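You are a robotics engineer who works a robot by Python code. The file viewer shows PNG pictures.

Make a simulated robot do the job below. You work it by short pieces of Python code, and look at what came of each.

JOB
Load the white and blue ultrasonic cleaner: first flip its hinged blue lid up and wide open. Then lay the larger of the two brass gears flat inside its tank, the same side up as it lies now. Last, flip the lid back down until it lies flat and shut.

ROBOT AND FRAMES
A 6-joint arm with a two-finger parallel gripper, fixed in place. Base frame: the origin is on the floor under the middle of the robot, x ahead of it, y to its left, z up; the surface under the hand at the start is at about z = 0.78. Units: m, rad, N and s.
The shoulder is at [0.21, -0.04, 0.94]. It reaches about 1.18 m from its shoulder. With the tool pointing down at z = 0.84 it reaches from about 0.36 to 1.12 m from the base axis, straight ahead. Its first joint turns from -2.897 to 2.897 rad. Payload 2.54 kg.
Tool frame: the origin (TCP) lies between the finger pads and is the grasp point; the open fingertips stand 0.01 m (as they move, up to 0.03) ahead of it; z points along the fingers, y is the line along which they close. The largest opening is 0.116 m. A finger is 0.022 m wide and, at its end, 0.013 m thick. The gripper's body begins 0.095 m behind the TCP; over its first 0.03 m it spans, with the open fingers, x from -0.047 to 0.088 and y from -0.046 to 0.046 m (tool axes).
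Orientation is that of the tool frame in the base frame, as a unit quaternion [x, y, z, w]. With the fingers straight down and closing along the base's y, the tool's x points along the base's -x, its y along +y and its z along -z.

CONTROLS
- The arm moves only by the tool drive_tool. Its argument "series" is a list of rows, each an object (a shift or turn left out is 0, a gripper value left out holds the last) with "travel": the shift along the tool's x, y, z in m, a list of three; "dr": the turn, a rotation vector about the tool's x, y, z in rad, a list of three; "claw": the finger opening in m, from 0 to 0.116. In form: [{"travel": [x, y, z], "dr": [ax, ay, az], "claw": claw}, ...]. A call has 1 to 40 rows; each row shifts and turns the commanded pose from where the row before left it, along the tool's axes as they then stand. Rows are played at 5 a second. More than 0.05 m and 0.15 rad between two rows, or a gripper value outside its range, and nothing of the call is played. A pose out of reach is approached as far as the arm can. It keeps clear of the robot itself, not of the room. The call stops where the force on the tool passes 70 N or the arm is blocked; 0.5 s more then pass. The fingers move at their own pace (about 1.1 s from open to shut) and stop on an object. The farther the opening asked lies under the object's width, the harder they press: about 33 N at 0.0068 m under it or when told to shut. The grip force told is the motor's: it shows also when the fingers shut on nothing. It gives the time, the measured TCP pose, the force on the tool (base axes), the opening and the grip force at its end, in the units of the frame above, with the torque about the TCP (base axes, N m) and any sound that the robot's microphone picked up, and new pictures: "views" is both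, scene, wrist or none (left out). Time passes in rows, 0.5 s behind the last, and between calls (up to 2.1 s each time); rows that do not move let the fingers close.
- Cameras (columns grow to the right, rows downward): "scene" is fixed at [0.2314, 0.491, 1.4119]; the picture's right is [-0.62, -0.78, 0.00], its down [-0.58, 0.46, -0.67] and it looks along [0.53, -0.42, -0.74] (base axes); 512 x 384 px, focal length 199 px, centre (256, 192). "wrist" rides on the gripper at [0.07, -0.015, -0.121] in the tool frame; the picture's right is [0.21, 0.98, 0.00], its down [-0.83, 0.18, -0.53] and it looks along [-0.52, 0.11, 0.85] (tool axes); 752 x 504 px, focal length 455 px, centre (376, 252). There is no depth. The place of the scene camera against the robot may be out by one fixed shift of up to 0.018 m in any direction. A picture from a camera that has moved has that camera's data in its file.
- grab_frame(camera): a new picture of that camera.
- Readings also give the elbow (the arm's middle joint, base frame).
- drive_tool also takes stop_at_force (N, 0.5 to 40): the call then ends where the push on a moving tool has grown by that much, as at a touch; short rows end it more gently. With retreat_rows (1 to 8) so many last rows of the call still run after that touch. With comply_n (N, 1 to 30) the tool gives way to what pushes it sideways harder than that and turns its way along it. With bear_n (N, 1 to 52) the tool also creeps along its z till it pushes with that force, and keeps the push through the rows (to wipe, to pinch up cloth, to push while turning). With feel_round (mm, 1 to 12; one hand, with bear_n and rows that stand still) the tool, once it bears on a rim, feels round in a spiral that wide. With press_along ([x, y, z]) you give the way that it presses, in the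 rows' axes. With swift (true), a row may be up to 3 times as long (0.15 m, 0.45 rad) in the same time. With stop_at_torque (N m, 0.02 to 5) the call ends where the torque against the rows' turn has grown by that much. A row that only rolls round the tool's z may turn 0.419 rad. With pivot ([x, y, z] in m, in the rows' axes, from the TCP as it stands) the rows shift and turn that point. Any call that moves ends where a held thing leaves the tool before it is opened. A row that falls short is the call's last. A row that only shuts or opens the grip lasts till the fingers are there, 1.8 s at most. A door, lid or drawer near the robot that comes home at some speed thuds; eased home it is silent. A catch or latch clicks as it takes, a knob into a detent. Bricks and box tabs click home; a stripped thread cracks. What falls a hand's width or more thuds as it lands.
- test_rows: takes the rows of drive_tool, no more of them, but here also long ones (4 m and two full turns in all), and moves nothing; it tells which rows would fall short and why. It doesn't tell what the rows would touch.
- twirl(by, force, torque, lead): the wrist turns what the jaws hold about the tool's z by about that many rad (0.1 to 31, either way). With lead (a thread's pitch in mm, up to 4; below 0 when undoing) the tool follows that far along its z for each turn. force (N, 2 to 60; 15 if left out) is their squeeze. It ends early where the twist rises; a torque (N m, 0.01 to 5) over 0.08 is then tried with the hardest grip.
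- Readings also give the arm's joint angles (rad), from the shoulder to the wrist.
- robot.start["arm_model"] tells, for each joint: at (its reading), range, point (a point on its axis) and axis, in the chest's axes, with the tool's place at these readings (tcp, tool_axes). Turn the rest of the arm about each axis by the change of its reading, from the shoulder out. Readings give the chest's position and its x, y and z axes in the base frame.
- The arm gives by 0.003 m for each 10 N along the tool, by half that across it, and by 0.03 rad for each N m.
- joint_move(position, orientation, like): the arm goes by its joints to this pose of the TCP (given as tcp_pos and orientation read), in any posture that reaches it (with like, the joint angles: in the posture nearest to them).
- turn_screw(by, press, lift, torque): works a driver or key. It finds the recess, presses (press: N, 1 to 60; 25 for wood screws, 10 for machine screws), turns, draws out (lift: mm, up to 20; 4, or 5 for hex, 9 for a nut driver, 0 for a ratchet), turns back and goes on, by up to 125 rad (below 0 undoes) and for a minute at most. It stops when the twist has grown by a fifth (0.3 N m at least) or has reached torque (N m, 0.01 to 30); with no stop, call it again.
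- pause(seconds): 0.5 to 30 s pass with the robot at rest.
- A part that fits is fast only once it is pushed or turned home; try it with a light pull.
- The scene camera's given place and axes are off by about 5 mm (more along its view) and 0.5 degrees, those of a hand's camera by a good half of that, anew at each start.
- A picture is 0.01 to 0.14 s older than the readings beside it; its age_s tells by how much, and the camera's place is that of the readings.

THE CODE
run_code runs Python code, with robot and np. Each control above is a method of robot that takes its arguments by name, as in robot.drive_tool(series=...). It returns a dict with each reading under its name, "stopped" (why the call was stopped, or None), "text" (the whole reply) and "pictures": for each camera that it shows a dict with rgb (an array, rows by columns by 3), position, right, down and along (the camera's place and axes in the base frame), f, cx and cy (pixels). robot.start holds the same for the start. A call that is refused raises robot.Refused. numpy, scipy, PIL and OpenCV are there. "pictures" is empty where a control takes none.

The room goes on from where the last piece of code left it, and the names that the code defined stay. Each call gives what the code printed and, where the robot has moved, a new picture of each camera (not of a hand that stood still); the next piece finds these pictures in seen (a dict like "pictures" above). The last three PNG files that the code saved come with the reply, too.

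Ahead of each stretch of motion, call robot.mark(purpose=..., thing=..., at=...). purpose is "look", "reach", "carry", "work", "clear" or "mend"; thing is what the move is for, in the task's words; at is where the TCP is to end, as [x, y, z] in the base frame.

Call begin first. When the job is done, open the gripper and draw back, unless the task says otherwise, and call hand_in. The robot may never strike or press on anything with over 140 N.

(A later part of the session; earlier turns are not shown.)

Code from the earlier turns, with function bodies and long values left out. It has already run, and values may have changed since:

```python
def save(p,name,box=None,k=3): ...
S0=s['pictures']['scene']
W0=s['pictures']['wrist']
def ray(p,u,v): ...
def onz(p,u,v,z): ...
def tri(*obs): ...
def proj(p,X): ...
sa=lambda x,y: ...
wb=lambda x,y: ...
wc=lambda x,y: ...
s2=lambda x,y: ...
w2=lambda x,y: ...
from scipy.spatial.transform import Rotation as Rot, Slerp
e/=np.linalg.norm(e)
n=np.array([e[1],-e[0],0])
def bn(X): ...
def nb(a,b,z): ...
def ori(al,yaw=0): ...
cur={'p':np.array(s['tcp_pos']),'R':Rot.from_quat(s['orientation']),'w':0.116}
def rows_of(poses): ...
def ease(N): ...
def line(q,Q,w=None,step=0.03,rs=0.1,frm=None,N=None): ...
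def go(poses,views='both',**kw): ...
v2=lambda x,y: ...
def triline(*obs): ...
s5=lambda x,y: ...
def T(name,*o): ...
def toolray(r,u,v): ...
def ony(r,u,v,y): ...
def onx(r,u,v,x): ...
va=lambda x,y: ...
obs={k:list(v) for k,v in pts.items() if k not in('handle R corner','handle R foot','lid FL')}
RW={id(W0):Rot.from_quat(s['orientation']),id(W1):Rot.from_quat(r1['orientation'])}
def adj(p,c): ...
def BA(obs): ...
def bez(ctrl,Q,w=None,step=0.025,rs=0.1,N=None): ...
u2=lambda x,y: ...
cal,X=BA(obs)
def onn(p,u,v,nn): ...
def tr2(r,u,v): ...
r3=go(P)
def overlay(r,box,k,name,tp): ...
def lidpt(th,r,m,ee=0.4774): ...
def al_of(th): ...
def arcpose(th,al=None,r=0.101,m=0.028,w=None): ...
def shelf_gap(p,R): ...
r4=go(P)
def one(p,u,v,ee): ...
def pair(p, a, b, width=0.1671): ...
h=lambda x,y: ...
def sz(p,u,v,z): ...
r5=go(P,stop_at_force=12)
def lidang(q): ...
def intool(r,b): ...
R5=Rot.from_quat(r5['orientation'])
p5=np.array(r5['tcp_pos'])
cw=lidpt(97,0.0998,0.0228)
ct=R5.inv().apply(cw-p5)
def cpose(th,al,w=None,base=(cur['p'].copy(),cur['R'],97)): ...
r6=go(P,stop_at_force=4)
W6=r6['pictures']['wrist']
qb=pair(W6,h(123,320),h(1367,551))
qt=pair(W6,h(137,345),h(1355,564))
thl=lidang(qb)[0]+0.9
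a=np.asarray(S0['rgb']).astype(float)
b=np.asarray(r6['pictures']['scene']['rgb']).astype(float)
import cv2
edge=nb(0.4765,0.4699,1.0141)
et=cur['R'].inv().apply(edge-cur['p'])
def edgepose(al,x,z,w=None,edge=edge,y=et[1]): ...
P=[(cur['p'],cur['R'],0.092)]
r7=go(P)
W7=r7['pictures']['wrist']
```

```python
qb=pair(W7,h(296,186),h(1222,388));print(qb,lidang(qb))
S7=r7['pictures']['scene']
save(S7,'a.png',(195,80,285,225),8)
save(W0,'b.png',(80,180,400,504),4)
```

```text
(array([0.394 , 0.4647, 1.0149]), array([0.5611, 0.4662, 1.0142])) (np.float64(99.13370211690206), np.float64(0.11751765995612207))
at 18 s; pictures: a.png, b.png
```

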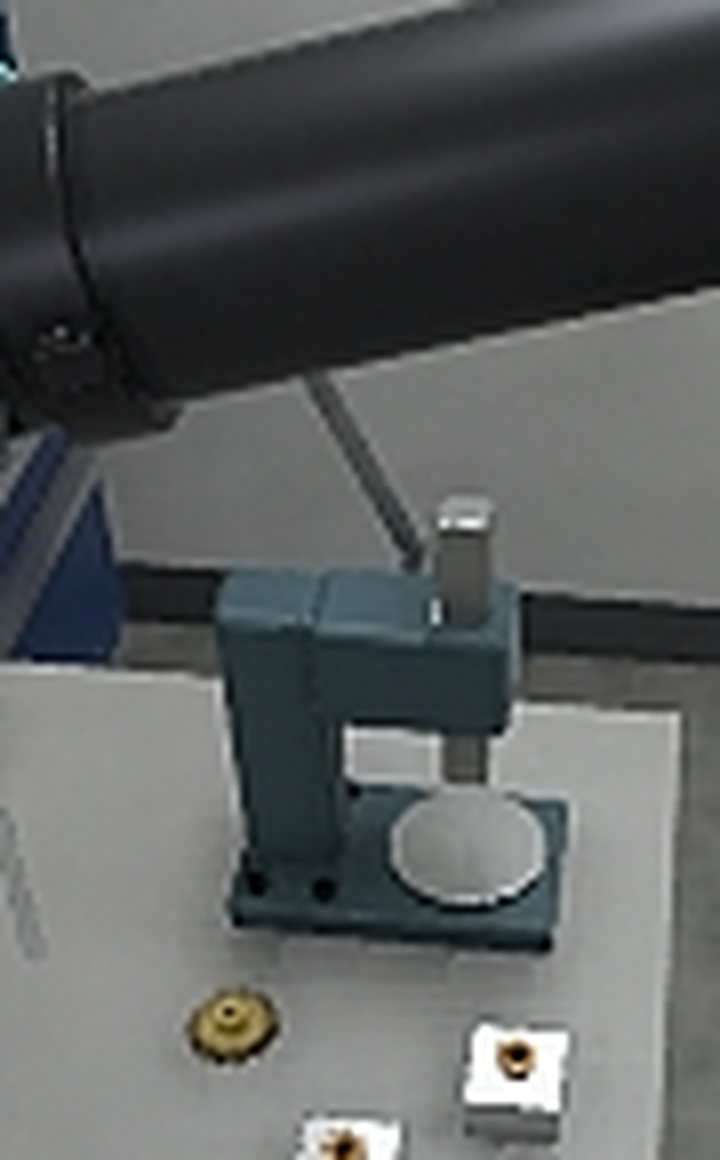

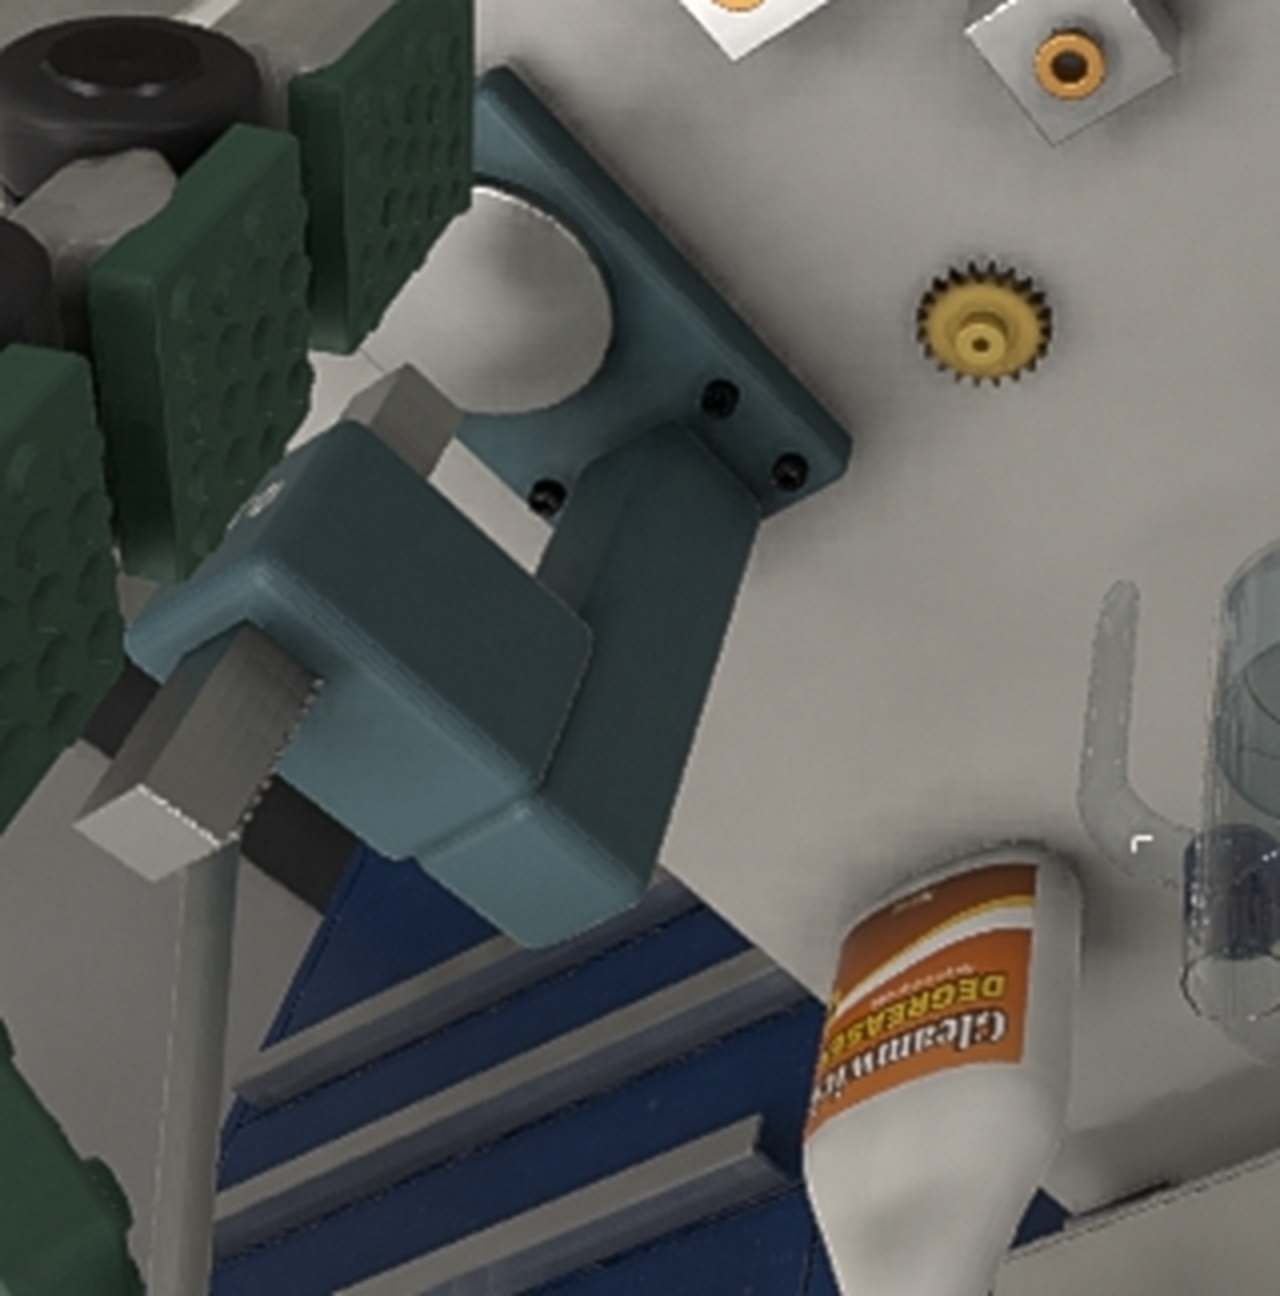

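```python
A7=adj(S7,cal);AW0=adj(W0,cal);AS0=adj(S0,cal)
a8=lambda x,y:(A7,195+x/8,80+y/8);b4=lambda x,y:(AW0,80+x/4,180+y/4)
T('ram top',a8(465,512),b4(152,835))
T('head front top',a8(510,645),b4(262,572))
T('col back top',a8(219,622),b4(638,900))
T('base back corner',a8(233,905),b4(845,468))
T('base back bottom',a8(235,926),b4(852,440))
T('base front',a8(552,930),b4(485,95))
T('bolt',a8(256,884),b4(789,470));T('bolt2',a8(322,888),b4(719,398))
T('jug handle tip',(AS0,499/2.5,497/2.5),(AW0,722/2,655/2));T('jug handle top',(AS0,484/2.5,454/2.5),(AW0,725/2,775/2))
T('gear',a8(229,1012),b4(980,345))
print('lever knob if e=0.1',one(S0,217,97,0.10))
save(r4['pictures']['scene'],'a.png',(90,40,330,240),5)
save(r3['pictures']['scene'],'b.png',(170,100,370,260),6)
```

```text
ram top [0.1527 0.1101 1.0143] [0.0009, 0.0009]
head front top [0.1837 0.0883 0.9709] [0.0025, 0.0025]
col back top [0.169  0.2206 0.961 ] [0.0023, 0.0023]
base back corner [0.1981 0.2276 0.7983] [0.0002, 0.0002]
base back bottom [0.196  0.2294 0.7793] [0.0003, 0.0003]
base front [0.1957 0.0641 0.7962] [0.0009, 0.0009]
bolt [0.1807 0.2194 0.7961] [0.0, 0.0]
bolt2 [0.181  0.1842 0.797 ] [0.0002, 0.0002]
jug handle tip [0.2535 0.3098 0.8162] [0.0009, 0.0009]
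jug handle top [0.2607 0.307  0.9206] [0.0011, 0.0011]
gear [0.2596 0.2174 0.7889] [0.0, 0.0]
lever knob if e=0.1 [0.1    0.2288 1.1432]
at 18 s; pictures: a.png, b.png
```

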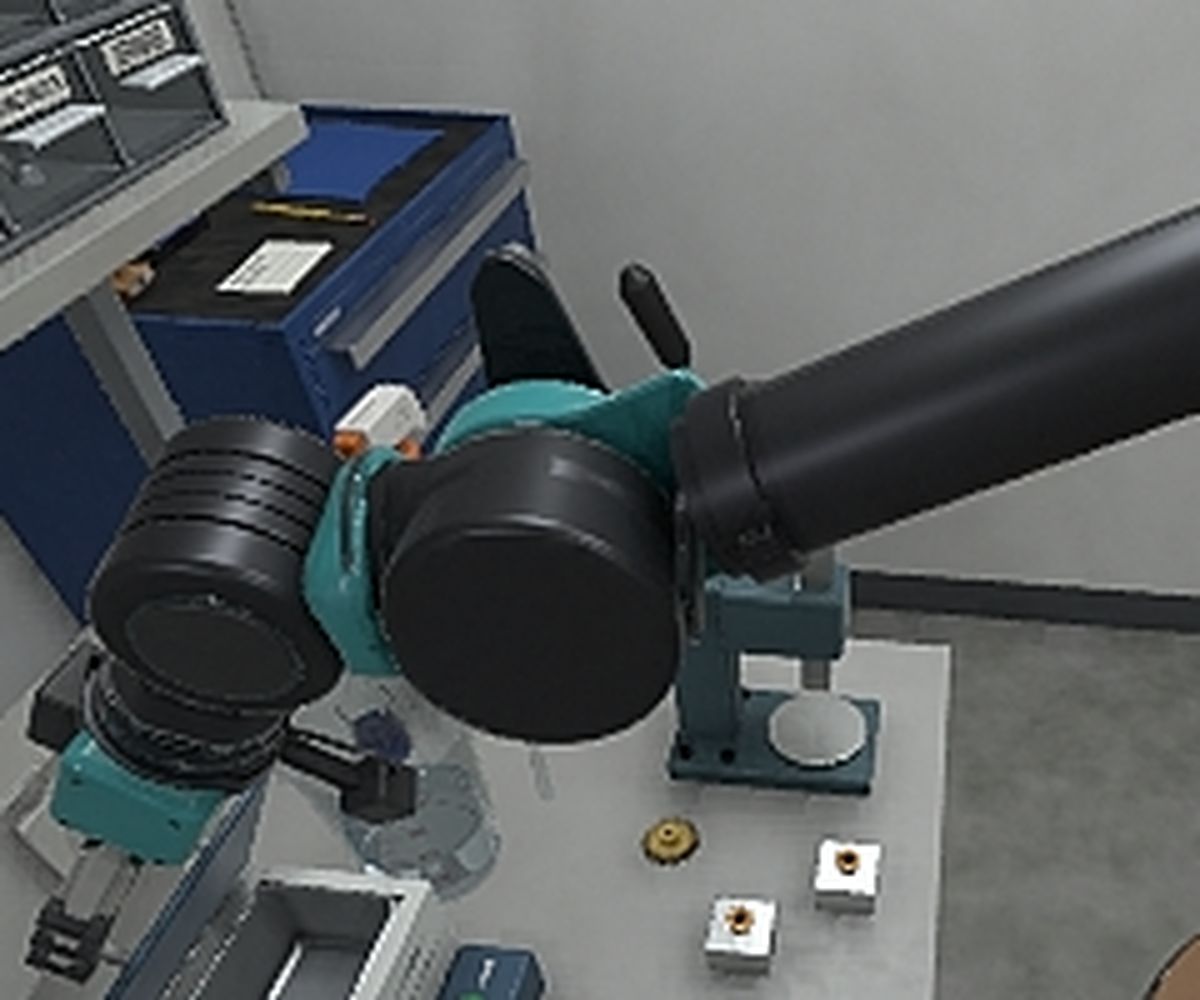

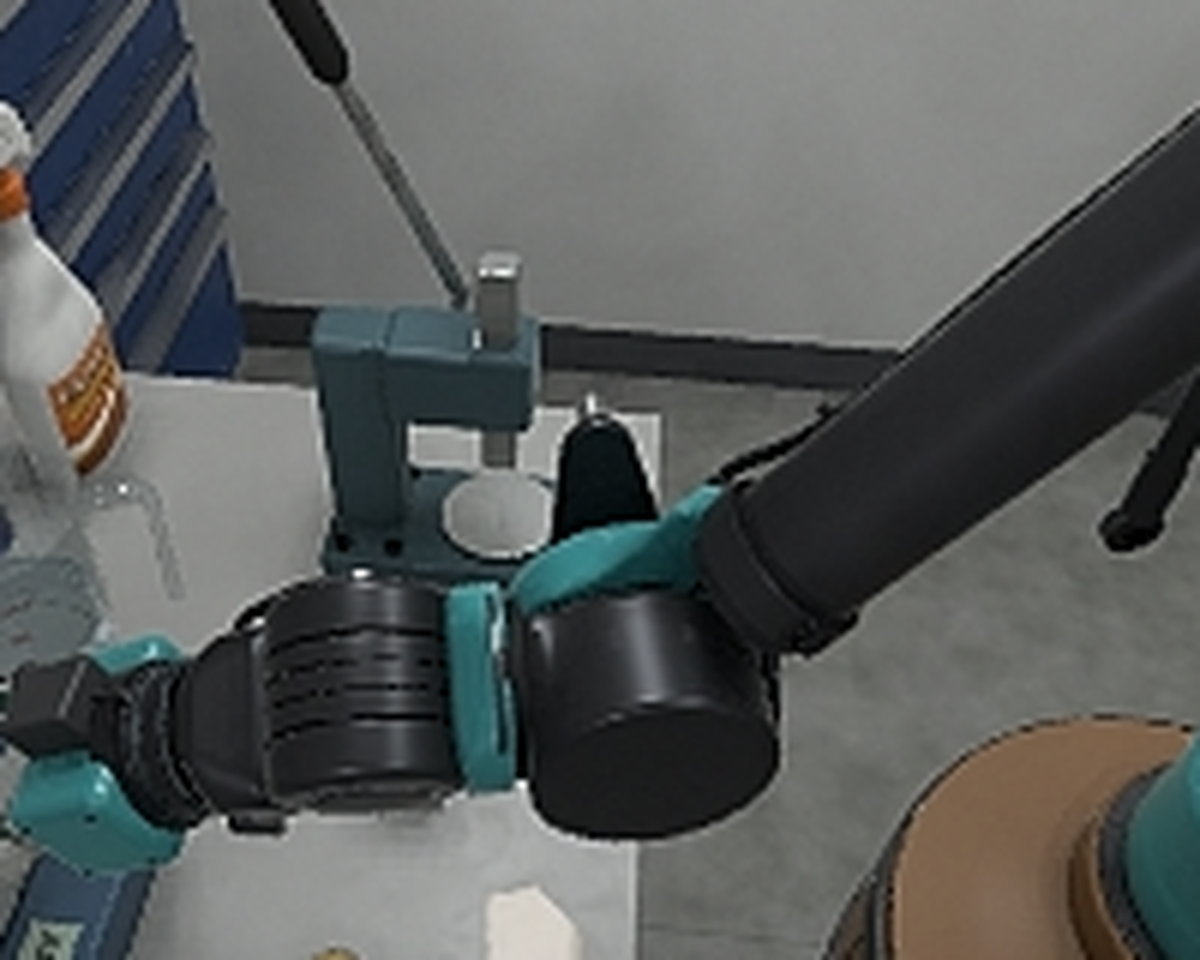

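```python
Rv=ori(0)
P=bez([nb(0.46,0.27,1.07),nb(0.262,0.21,1.04),nb(0.2596,0.2175,0.875)],Rv,0.066,step=0.028)
for p,R,_ in P:print(bn(p),shelf_gap(p,R).min())
print(robot.test_rows(series=rows_of(P))['text'])
robot.mark(purpose='reach',thing="the larger brass gear",at=[float(x) for x in nb(0.2596,0.2175,0.81)])
r8=go(P)
W8=r8['pictures']['wrist'];RW[id(W8)]=Rot.from_quat(r8['orientation'])
save(W8,'a.png',None,2)
```

```text
[0.4729 0.4452 1.0589] 0.047
[0.4694 0.4252 1.0598] 0.062
[0.4633 0.4019 1.0603] 0.081
[0.4536 0.3759 1.0601] 0.102
[0.4396 0.3486 1.0584] 0.125
[0.4211 0.3214 1.0547] 0.147
[0.3986 0.2958 1.0481] 0.168
[0.3732 0.273  1.0381] 0.187
[0.3467 0.2539 1.024 ] 0.204
[0.3213 0.239  1.0057] 0.217
[0.299  0.2284 0.9836] 0.226
[0.2818 0.2217 0.9591] 0.235
[0.2702 0.2183 0.9342] 0.233
[0.2635 0.217  0.911 ] 0.228
[0.2605 0.217  0.891 ] 0.224
[0.2596 0.2175 0.875 ] 0.221
every row is in reach
time: 21.3
tcp_pos: [0.6963, 0.2889, 0.876]
orientation: [-0.387, 0.922, -0.003, 0.001]
contact_force: [0.9, -0.1, 0.5]
ft_torque: [0.02, 0.0, -0.02]
gripper_width: 0.0663
gripper_force: 0.1
joint angles: [-0.597, 0.38, 0.0, 2.196, -0.005, 1.569, -0.197]
elbow: [0.3478, 0.0558, 1.351]
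joints allow a turn about the tool's z of: [3.142, -2.793]
chest position: [0.2114, 0.0017, 0.9394]
chest axes: [[1.0, -0.0001, -0.0008], [0.0001, 1.0, -0.0006], [0.0008, 0.0006, 1.0]]
bench [0.2592 0.2172 0.876 ] err [-0.0004 -0.0003  0.001 ] rot err [ 0.0063  0.0005 -0.0019]
at 21 s; pictures: scene, wrist, a.png
```

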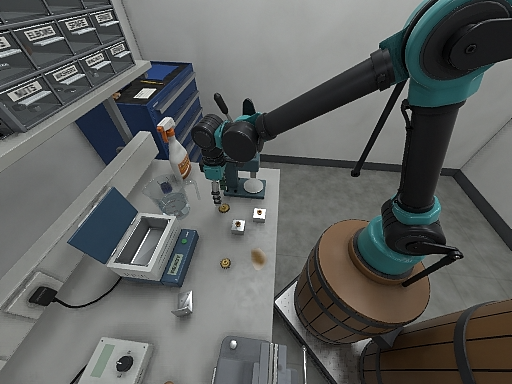

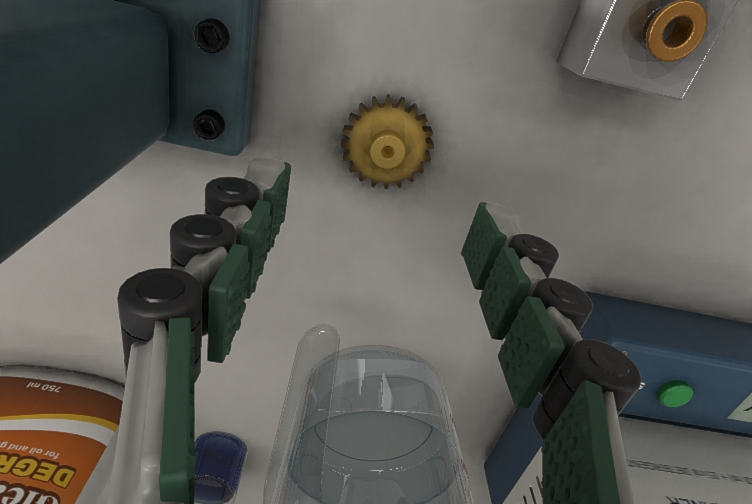

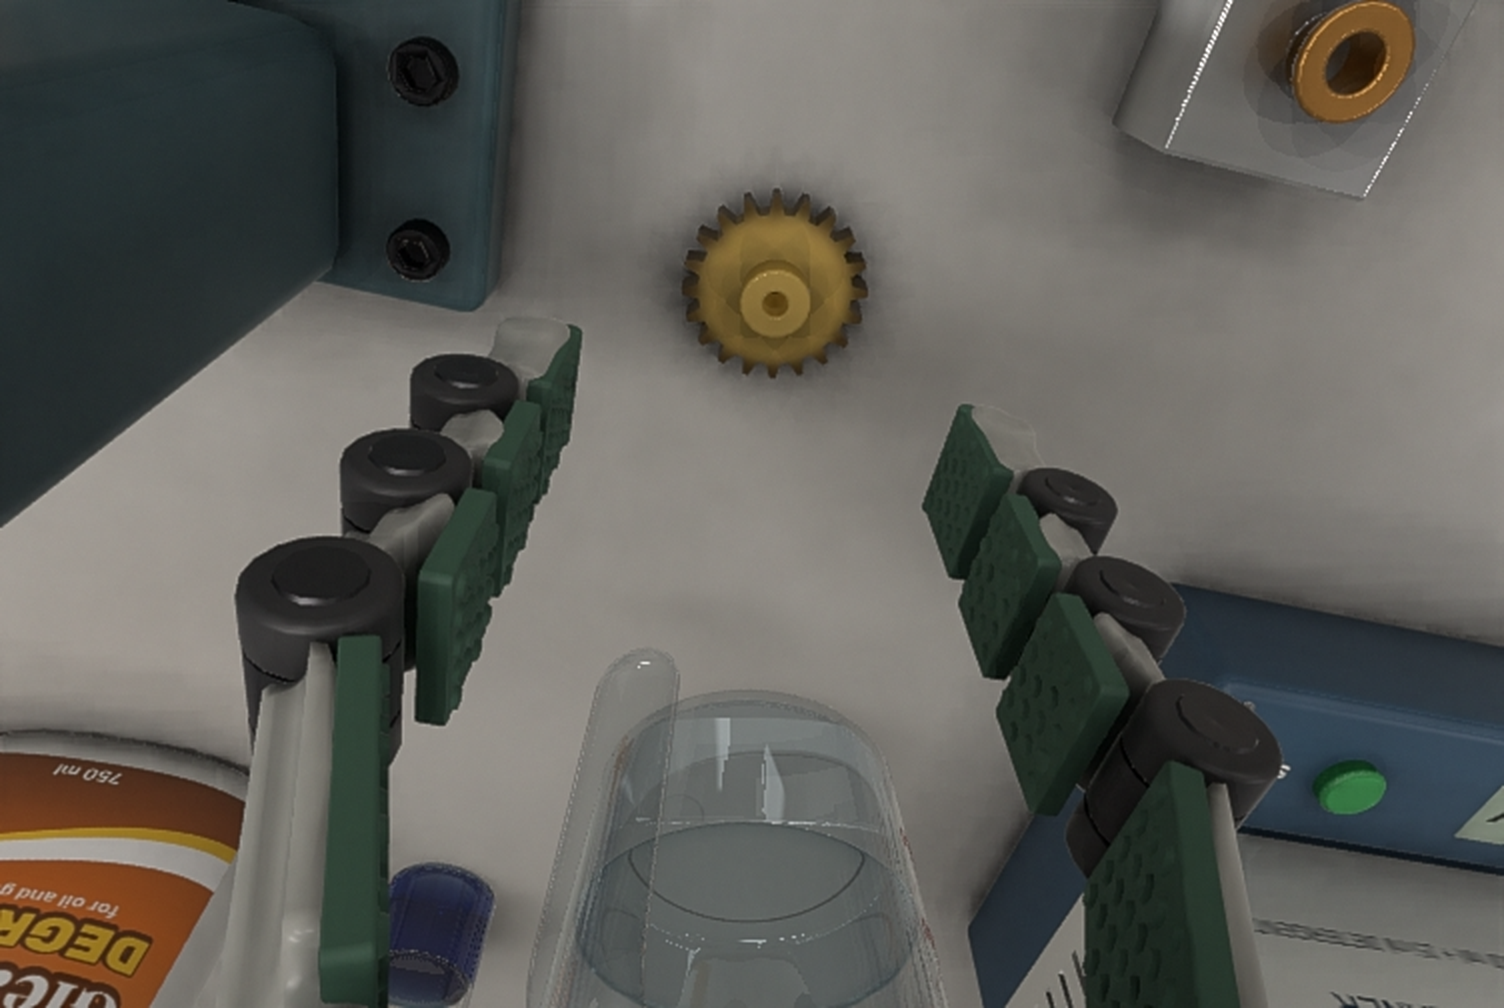

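```python
g2=lambda x,y:(W8,x/2,y/2)
obs['gearA top'].append(g2(775,303));obs['bush2'].append(g2(1354,61));obs['button'].append(g2(1351,790))
obs['bolt']=[(S0,195+256/8,80+884/8),(W0,80+789/4,180+470/4),g2(416,252)]
obs['blk corner']=[wc(495,464),g2(1166,148)]
obs['blk corner2']=[wc(616,393),g2(1364,198)]
cal,X=BA(obs)
print(tri((adj(W0,cal),220+421/4,100+664/4),(adj(W8,cal),775/2,303/2)))
for z in(0.78,0.784,0.788,0.792):
    L=sz(W8,682/2,289/2,z);Rr=sz(W8,868/2,292/2,z);Tt=sz(W8,776/2,189/2,z);Bb=sz(W8,772/2,378/2,z)
    print(z,(L+Rr)/2,(Tt+Bb)/2,np.linalg.norm(L-Rr),np.linalg.norm(Tt-Bb))
for k,(x,y,yy) in {'R tip+x':(962,405,1),'R tip-x':(922,505,1),'L tip+x':(581,330,-1),'L tip-x':(570,440,-1)}.items():
    o,d=tr2(r8,x/2,y/2);print(k,o+d*(yy*0.0332-o[1])/d[1])
print('block bottom corner',one(W8,1115/2,121/2,bn(X['blk corner'])[0]))
save(W8,'a.png',(330,85,446,200),9)
save(W0,'b.png',(300,235,352,287),18)
```

```text
cal [ 0.0086 -0.0036 -0.0016  0.002   0.0031 -0.0019 -0.0001 -0.0025  0.0024
 -0.0037  0.0044  0.002 ] cost 14.204826981154035
gearA top [0.262  0.214  0.7943] [[0.1, -0.2], [0.1, -0.2], [-0.0, 0.0]]
gearB top [0.4783 0.1618 0.7961] [[-0.0, -0.0], [-0.0, -0.0]]
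bush1 [0.2863 0.072  0.8134] [[-0.1, -0.1], [-0.0, -0.1]]
bush2 [0.3484 0.1411 0.8192] [[0.1, -0.2], [0.1, -0.1], [-0.0, 0.0]]
button [0.4393 0.3002 0.8296] [[0.1, -0.0], [0.1, -0.2], [-0.1, 0.1]]
lid FR [0.3939 0.327  0.902 ] [[0.1, 0.6], [-0.0, 0.3], [-0.0, 0.0]]
lid BR [0.3926 0.4424 0.9018] [[0.1, 0.1], [-0.2, 0.0], [0.4, 0.4], [-0.2, -0.2]]
hinge R [0.4261 0.4467 0.9014] [[0.0, -0.1], [-0.2, 0.1], [0.2, -0.0]]
panel scr R [0.3995 0.2808 0.8267] [[-0.1, -0.1], [0.0, -0.2]]
panel scr L [0.5554 0.282  0.8271] [[-0.1, -0.1], [-0.0, -0.1]]
panel bot L [0.5622 0.2772 0.7844] [[0.1, 0.1], [0.0, 0.1]]
socket [0.3656 0.5659 0.8895] [[0.2, 0.4], [-1.6, 1.0], [0.2, 0.2], [0.2, -0.1]]
hinge L [0.5256 0.448  0.9014] [[0.0, 0.1], [-0.1, 0.0]]
lid BL [0.5598 0.4441 0.901 ] [[-0.2, -0.6], [-0.2, -0.2], [0.4, 0.0]]
lid FL [0.5608 0.33   0.9014] [[-0.2, 0.0], [0.1, -0.5], [0.1, -0.4], [-0.3, 0.2]]
nuts [0.391  0.4972 1.2637] [[0.1, -0.2], [0.2, -0.1]]
hc R [0.4438 0.3461 0.9273] [[-0.2, 0.0], [0.7, 0.1], [-0.4, -1.2], [0.1, 0.3]]
hc L [0.5102 0.3463 0.9263] [[0.3, 0.3], [-0.3, 0.4], [0.1, -0.1]]
hf L [0.5112 0.3472 0.9025] [[0.1, -0.2], [-0.3, 0.2], [0.2, -0.1]]
hf R [0.4413 0.346  0.9027] [[-0.3, 0.2], [-0.4, -0.2], [-0.0, 0.1]]
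bolt [0.184  0.2165 0.8027] [[-0.1, 0.0], [0.5, 0.5], [-0.0, -0.2]]
blk corner [0.3275 0.1624 0.809 ] [[-0.2, -0.2], [0.0, 0.1]]
blk corner2 [0.3693 0.1626 0.8104] [[0.0, 0.0], [-0.0, -0.0]]
(array([0.692 , 0.2885, 0.7949]), [0.0, 0.0])
0.78 [0.2627 0.2158 0.78  ] [0.2624 0.2155 0.78  ] 0.045264570453826085 0.04704220991305571
0.784 [0.2623 0.2145 0.784 ] [0.262  0.2142 0.784 ] 0.044422829104517024 0.046167411525493515
0.788 [0.262  0.2132 0.788 ] [0.2616 0.2129 0.788 ] 0.04358108775520781 0.04529261313793136
0.792 [0.2616 0.2119 0.792 ] [0.2612 0.2116 0.792 ] 0.042739346405898514 0.04441781475036913
R tip+x [0.0118 0.0332 0.0241]
R tip-x [-0.0101  0.0332  0.0253]
L tip+x [ 0.0114 -0.0332  0.0245]
L tip-x [-0.0122 -0.0332  0.029 ]
block bottom corner [0.3275 0.1623 0.7795]
at 21 s; pictures: a.png, b.png
```

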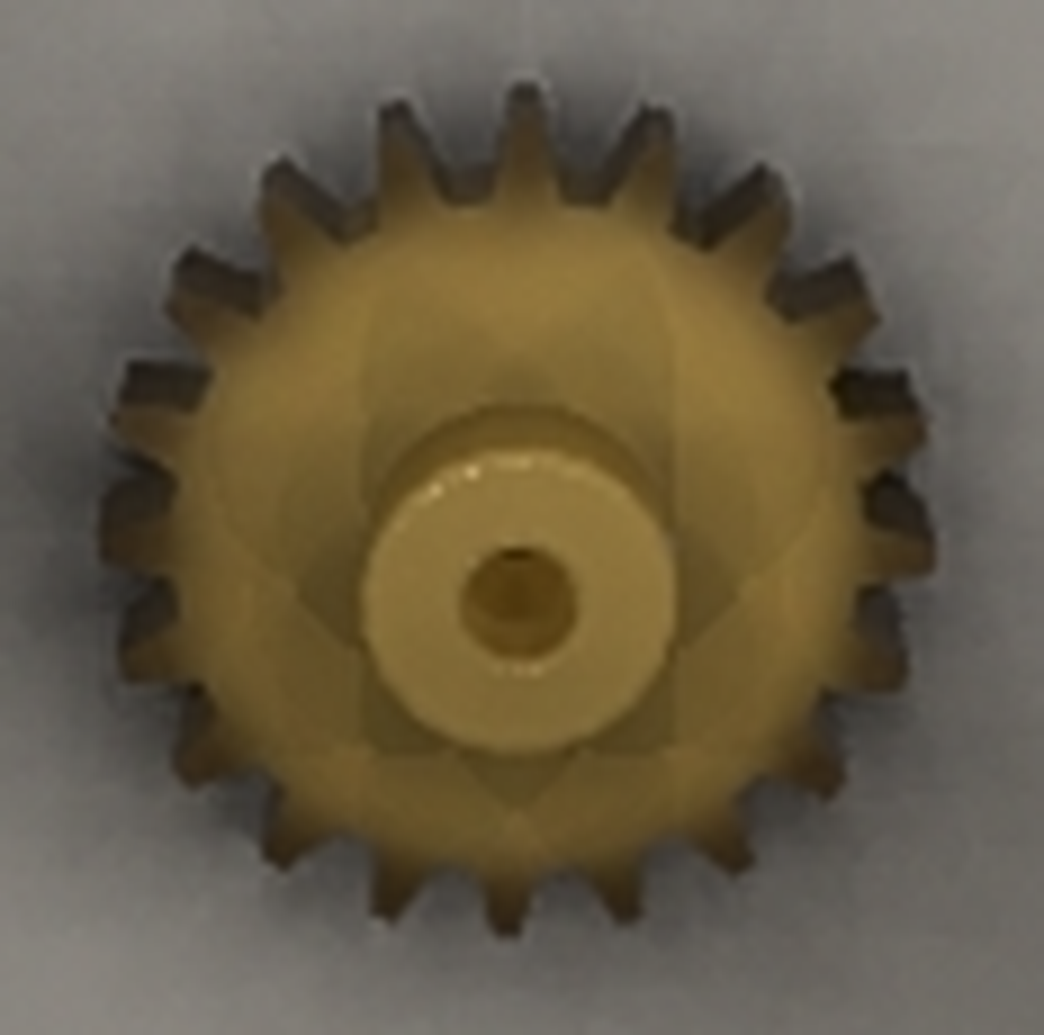

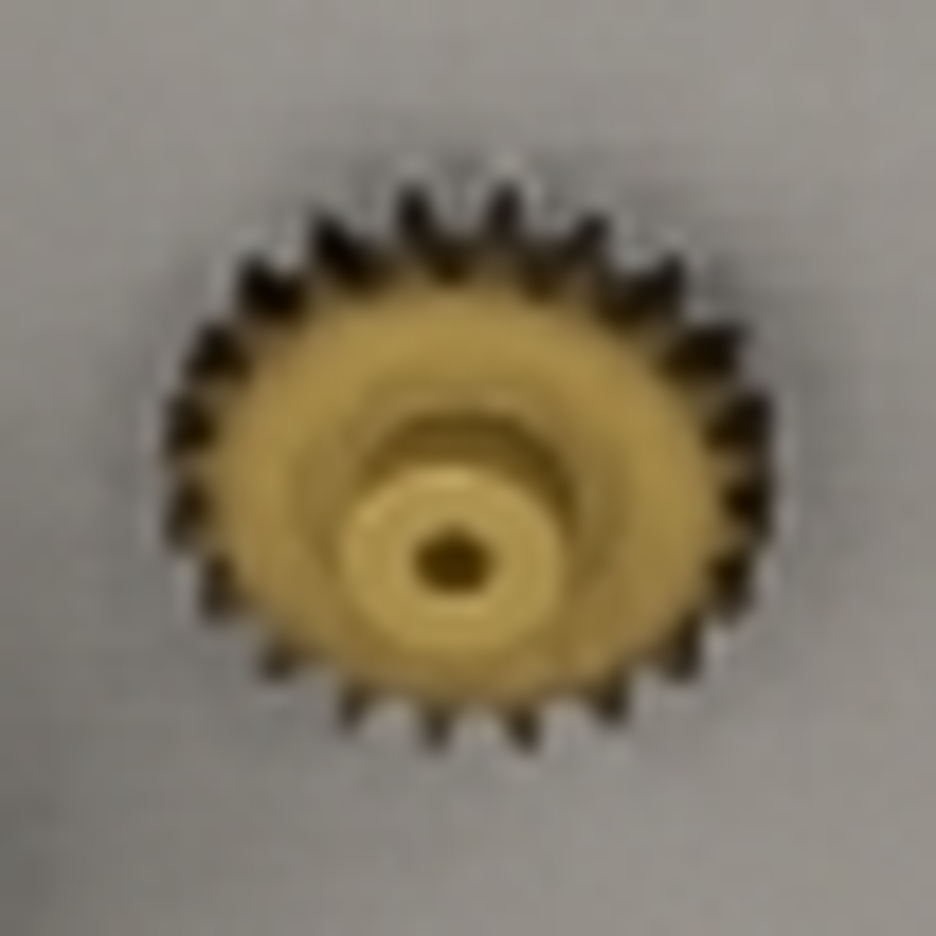

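```python
gp=nb(0.2622,0.2140,0.8102)
P=bez([nb(0.2622,0.214,0.85),gp],Rv,0.060,step=0.012)+[(gp,Rv,0.038)]
robot.mark(purpose='reach',thing="the larger brass gear",at=[float(x) for x in gp])
r9=go(P)
W9=r9['pictures']['wrist'];RW[id(W9)]=Rot.from_quat(r9['orientation'])
save(W9,'a.png',(230,100,530,330),5)
```

```text
time: 24.2
tcp_pos: [0.6913, 0.2895, 0.8119]
orientation: [-0.387, 0.922, -0.003, -0.001]
contact_force: [0.4, -0.9, 0.1]
ft_torque: [0.03, 0.01, 0.01]
gripper_width: 0.0437
gripper_force: 19.1
joint angles: [-0.6, 0.473, 0.0, 2.354, -0.005, 1.573, -0.194]
elbow: [0.3768, 0.0762, 1.335]
joints allow a turn about the tool's z of: [3.142, -2.793]
chest position: [0.2114, 0.0018, 0.9394]
chest axes: [[1.0, 0.0, -0.0009], [0.0, 1.0, -0.0007], [0.0009, 0.0007, 1.0]]
bench [0.2631 0.2141 0.8119] err [0.0009 0.0001 0.0017] rot err [ 0.0048  0.0042 -0.0019]
at 24 s; pictures: scene, wrist, a.png
```

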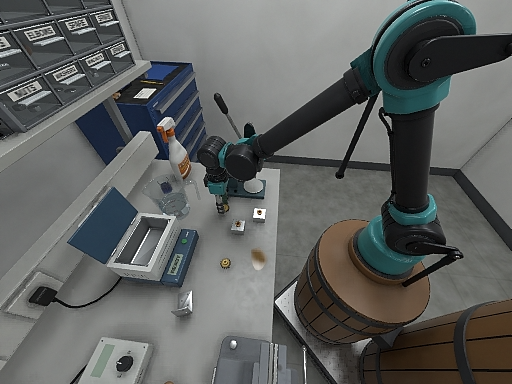

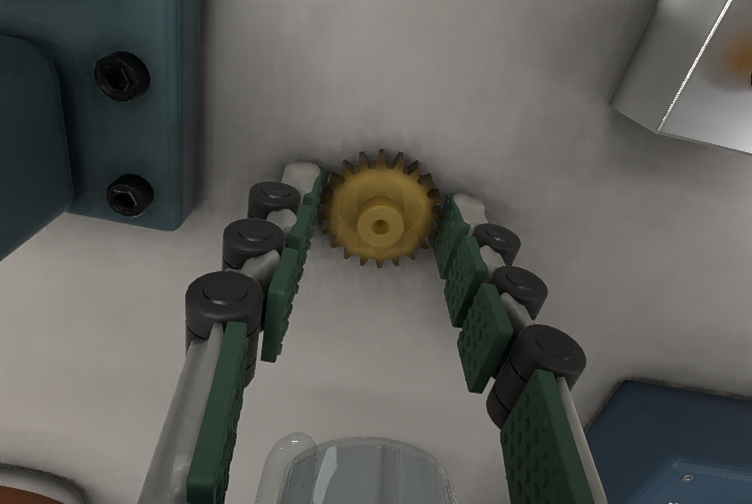

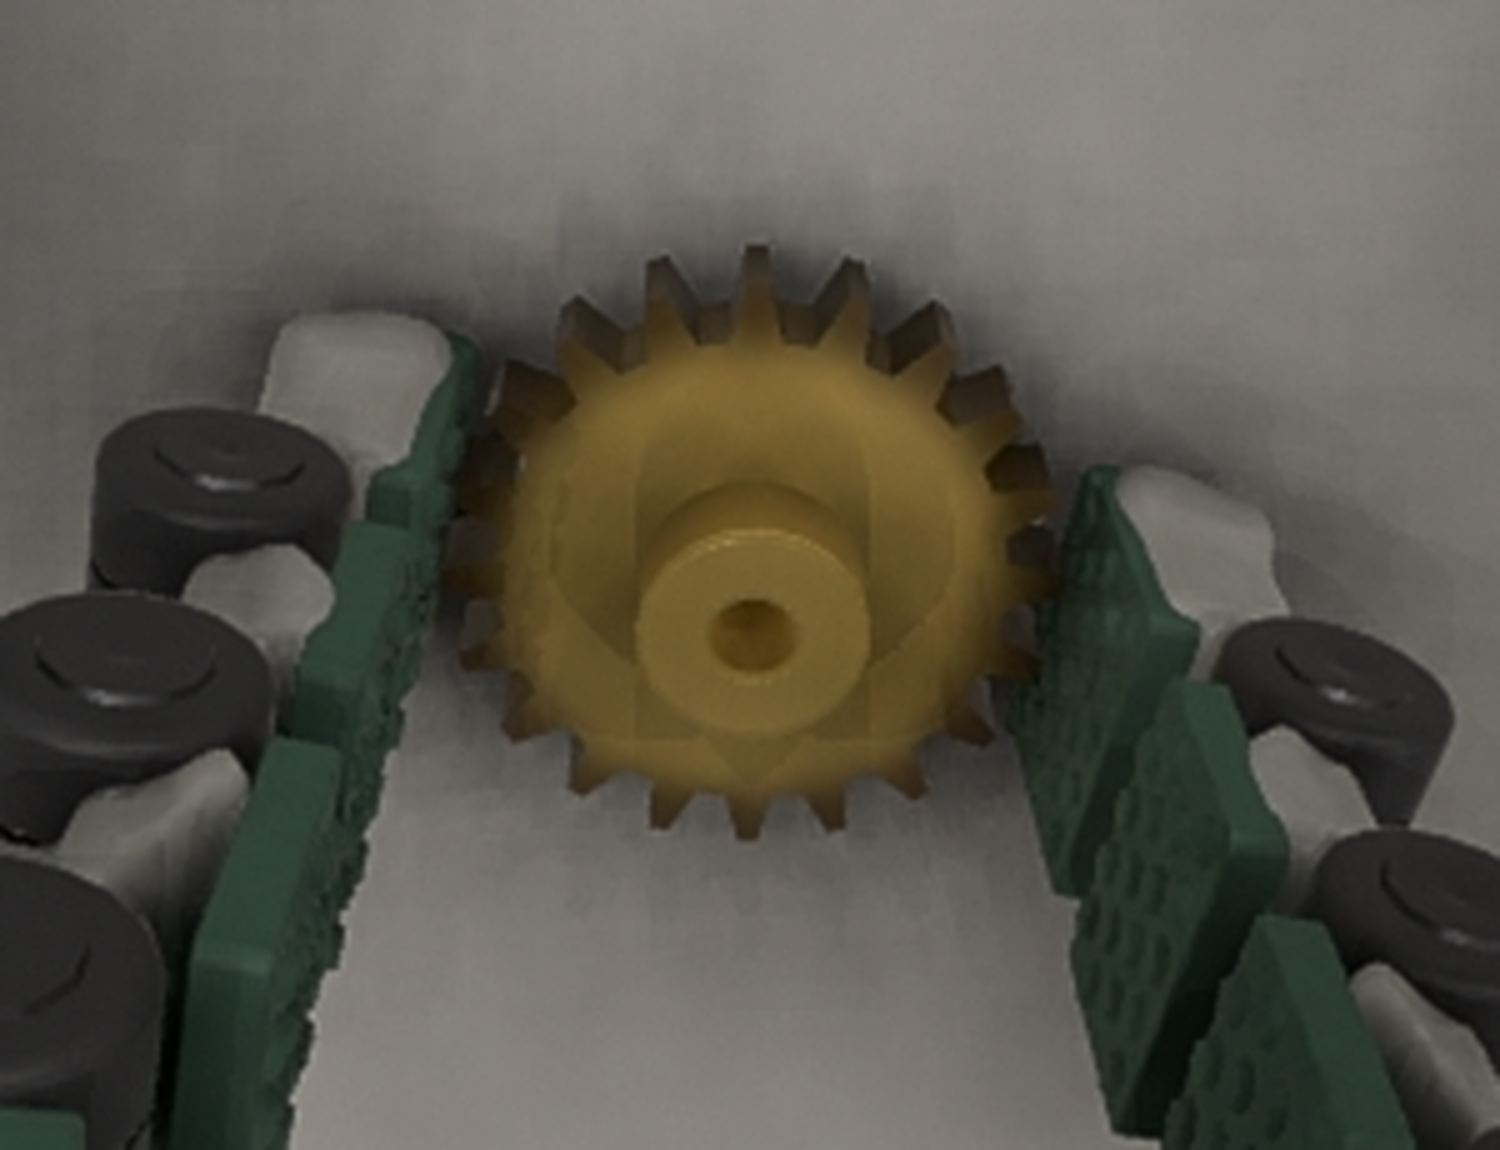

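```python
tk=nb(0.478,0.3865,0.94)
P=bez([nb(0.2622,0.214,0.98),nb(0.43,0.22,0.965),nb(0.478,0.37,0.99),tk],Rv,0.0365,step=0.024)
for p,R,_ in P:print(bn(p),shelf_gap(p,R).min())
print(robot.test_rows(series=rows_of(P))['text'])
robot.mark(purpose='carry',thing="the larger brass gear, into the cleaner's tank",at=[float(x) for x in nb(0.478,0.3865,0.86)])
r10=go(P)
W10=r10['pictures']['wrist'];RW[id(W10)]=Rot.from_quat(r10['orientation'])
save(W10,'a.png',None,2)
save(r10['pictures']['scene'],'b.png',(60,160,210,290),7)
```

```text
[0.2626 0.214  0.8234] 0.242
[0.2643 0.2141 0.8398] 0.236
[0.2684 0.2145 0.8589] 0.229
[0.276  0.2156 0.8799] 0.222
[0.2884 0.2179 0.9013] 0.215
[0.306  0.2225 0.9211] 0.208
[0.3277 0.23   0.9377] 0.2
[0.3518 0.2407 0.9504] 0.189
[0.3763 0.2547 0.9594] 0.175
[0.3996 0.2714 0.9653] 0.159
[0.4206 0.2902 0.9685] 0.14
[0.4387 0.3101 0.9695] 0.12
[0.4534 0.3301 0.9684] 0.1
[0.4646 0.3492 0.9652] 0.081
[0.4724 0.3662 0.9595] 0.064
[0.4768 0.3794 0.9509] 0.051
[0.478  0.3865 0.94  ] 0.044
every row is in reach
time: 28.7
tcp_pos: [0.6568, 0.5623, 0.9411]
orientation: [-0.387, 0.922, -0.003, 0.001]
contact_force: [-0.8, 0.0, -0.5]
ft_torque: [-0.01, -0.02, -0.04]
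gripper_width: 0.0437
gripper_force: 31.7
joint angles: [-0.932, 0.649, 0.0, 1.847, -0.005, 1.571, 0.138]
elbow: [0.3675, 0.1759, 1.296]
joints allow a turn about the tool's z of: [2.793, -3.142]
chest position: [0.2107, 0.0023, 0.9393]
chest axes: [[1.0, 0.0, -0.0008], [0.0, 1.0, -0.0015], [0.0008, 0.0015, 1.0]]
bench [0.4792 0.3842 0.9411] err [ 0.0012 -0.0023  0.0011] rot err [ 0.0063  0.0005 -0.0019]
at 29 s; pictures: scene, wrist, a.png, b.png
```

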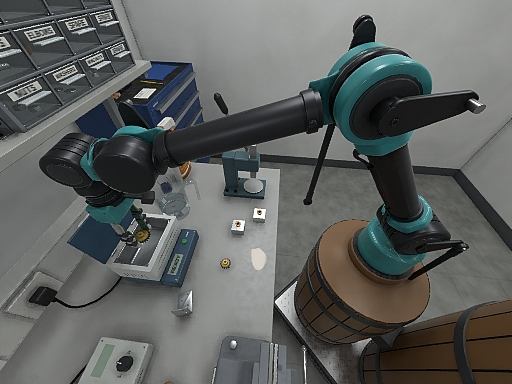

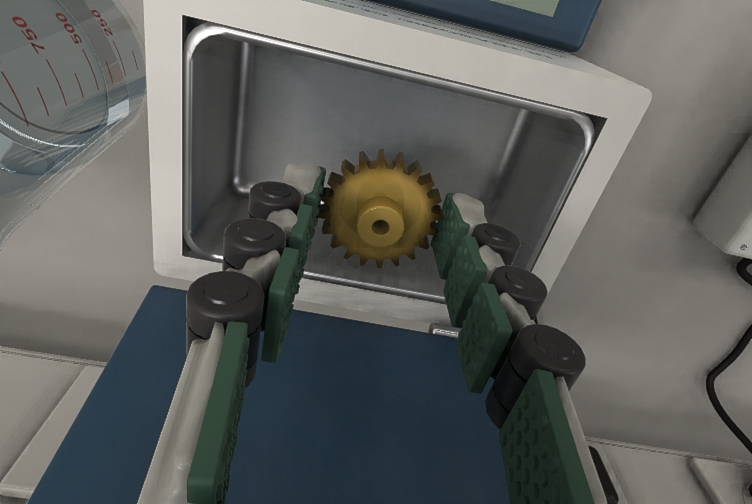

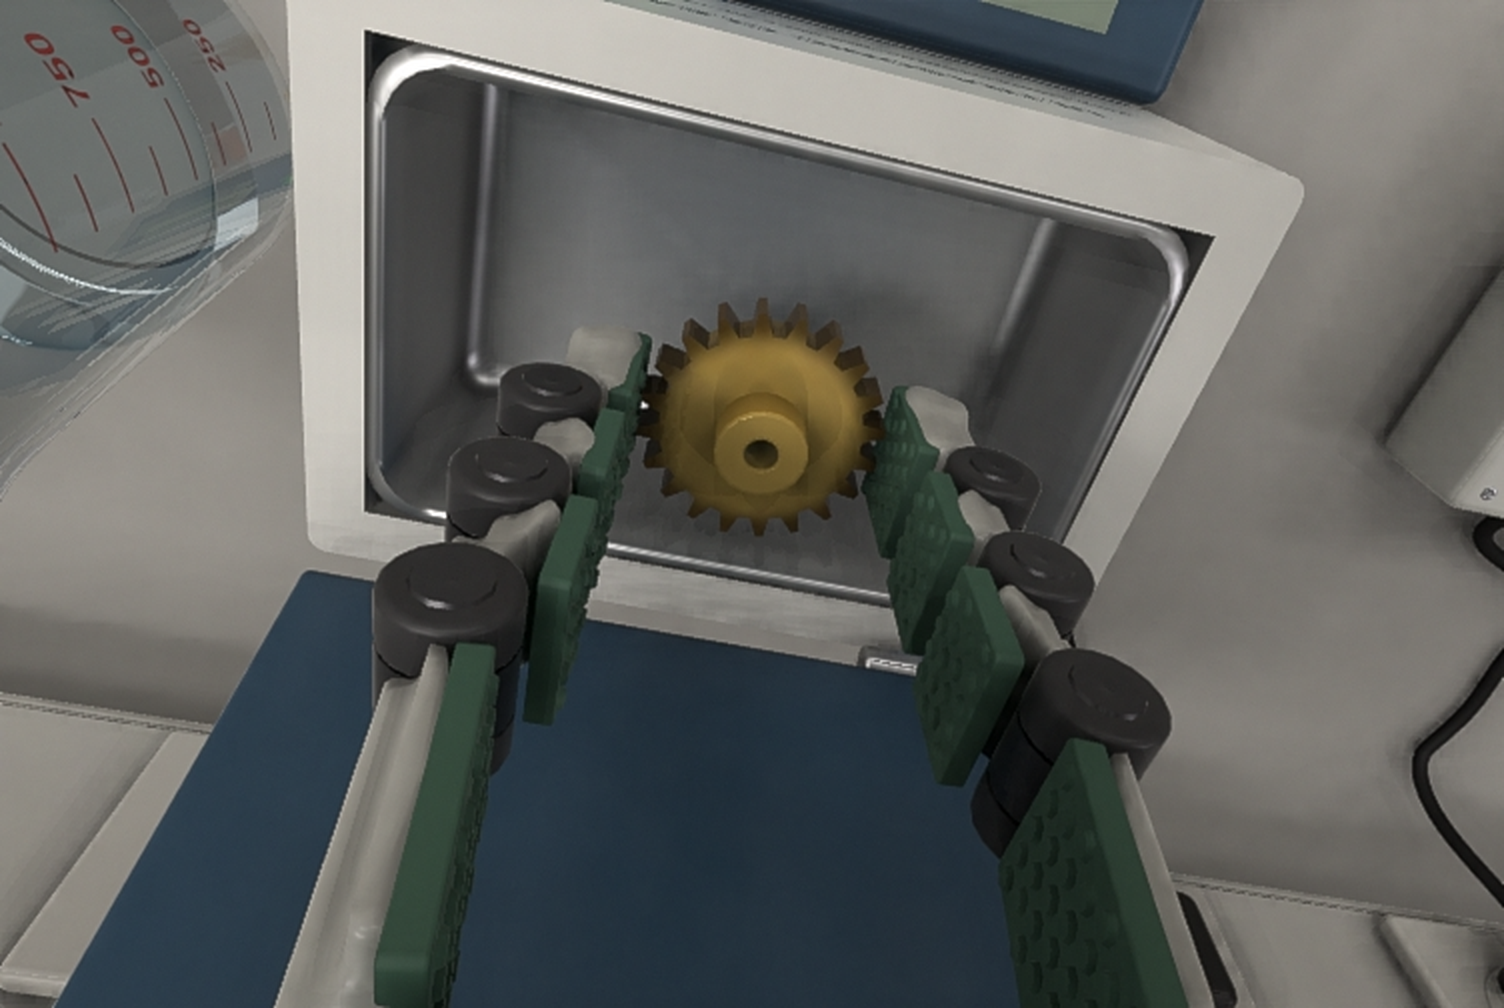

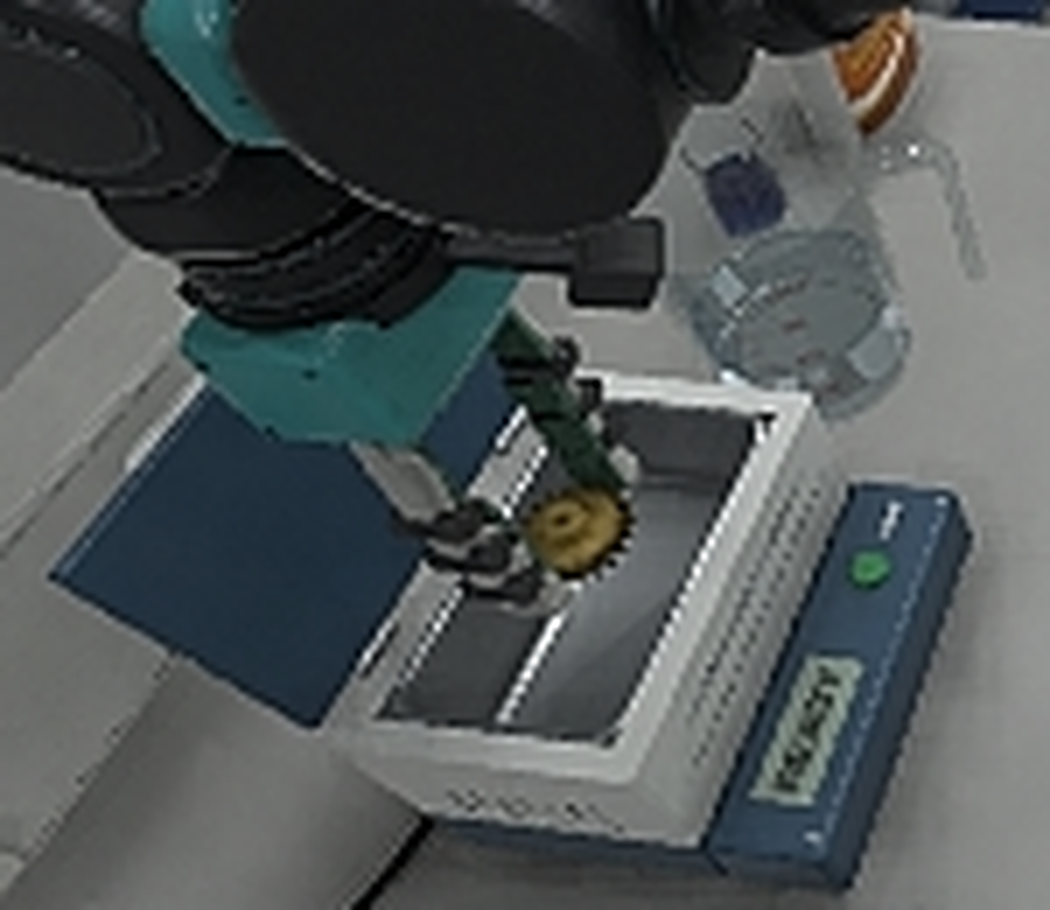

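```python
for k,(x,y) in {'FR':(364,30),'FL':(1215,237),'BR':(366,512)}.items(): print(k,sz(W10,x/2,y/2,0.896))
T('floor corner',(adj(W10,cal),476/2,378/2),(adj(S7,cal),30+720/6,140+531/6))
for z in(0.82,0.83,0.84):print(z,sz(W10,484/2,200/2,z),sz(W10,1022/2,285/2,z),sz(W10,640/2,405/2,z))
```

```text
FR [0.4033 0.3398 0.896 ]
FL [0.5514 0.3409 0.896 ]
BR [0.4032 0.4329 0.896 ]
floor corner [0.4112 0.4254 0.8389] [0.0002, 0.0002]
0.82 [0.4062 0.3847 0.82  ] [0.549  0.3762 0.82  ] [0.454  0.4335 0.82  ]
0.83 [0.4085 0.3818 0.83  ] [0.5453 0.3736 0.83  ] [0.4542 0.4285 0.83  ]
0.84 [0.4108 0.3788 0.84  ] [0.5416 0.371  0.84  ] [0.4545 0.4235 0.84  ]
at 29 s; pictures: none, as the robot has not moved
```

```python
P=line(nb(0.4765,0.3875,0.883),Rv,step=0.012)
r11=go(P,views='none')
P=[(nb(0.4765,0.3875,z),Rv,None) for z in np.arange(0.8805,0.853,-0.002)]
r12=go(P,stop_at_force=2.5)
W12=r12['pictures']['wrist'];RW[id(W12)]=Rot.from_quat(r12['orientation'])
save(W12,'a.png',(180,50,580,380),3.5)
```

```text
time: 30.1
tcp_pos: [0.6603, 0.5617, 0.8824]
orientation: [-0.387, 0.922, -0.003, 0.001]
contact_force: [-1.3, 0.7, -0.7]
ft_torque: [0.02, -0.02, -0.02]
gripper_width: 0.0437
gripper_force: 31.6
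joint angles: [-0.93, 0.695, 0.0, 1.963, -0.005, 1.571, 0.134]
elbow: [0.3799, 0.1895, 1.2817]
joints allow a turn about the tool's z of: [2.793, -3.142]
chest position: [0.2107, 0.0024, 0.9393]
chest axes: [[1.0, 0.0, -0.0009], [0.0, 1.0, -0.0016], [0.0009, 0.0016, 1.0]]
bench [0.4763 0.3863 0.8824] err [-0.0002 -0.0012 -0.0006] rot err [ 0.0063  0.0005 -0.0019]
time: 32.7
tcp_pos: [0.6601, 0.5614, 0.8646]
orientation: [-0.387, 0.922, -0.003, 0.001]
contact_force: [0.3, -0.5, -1.1]
ft_torque: [0.02, 0.02, -0.02]
gripper_width: 0.0437
gripper_force: 31.5
joint angles: [-0.93, 0.712, 0.0, 2.002, -0.005, 1.571, 0.136]
elbow: [0.3843, 0.1919, 1.2778]
joints allow a turn about the tool's z of: [2.793, -3.142]
chest position: [0.2107, 0.0023, 0.9393]
chest axes: [[1.0, 0.0, -0.0008], [0.0, 1.0, -0.0015], [0.0008, 0.0015, 1.0]]
stopped in row 11: the force on the tool changed by as much as was asked; the commanded pose now lies on the row's line, as far along as the tool got
bench [0.4762 0.3859 0.8646] err [-0.0003 -0.0016  0.0101] rot err [ 0.0063  0.0005 -0.0019]
at 33 s; pictures: scene, wrist, a.png
```

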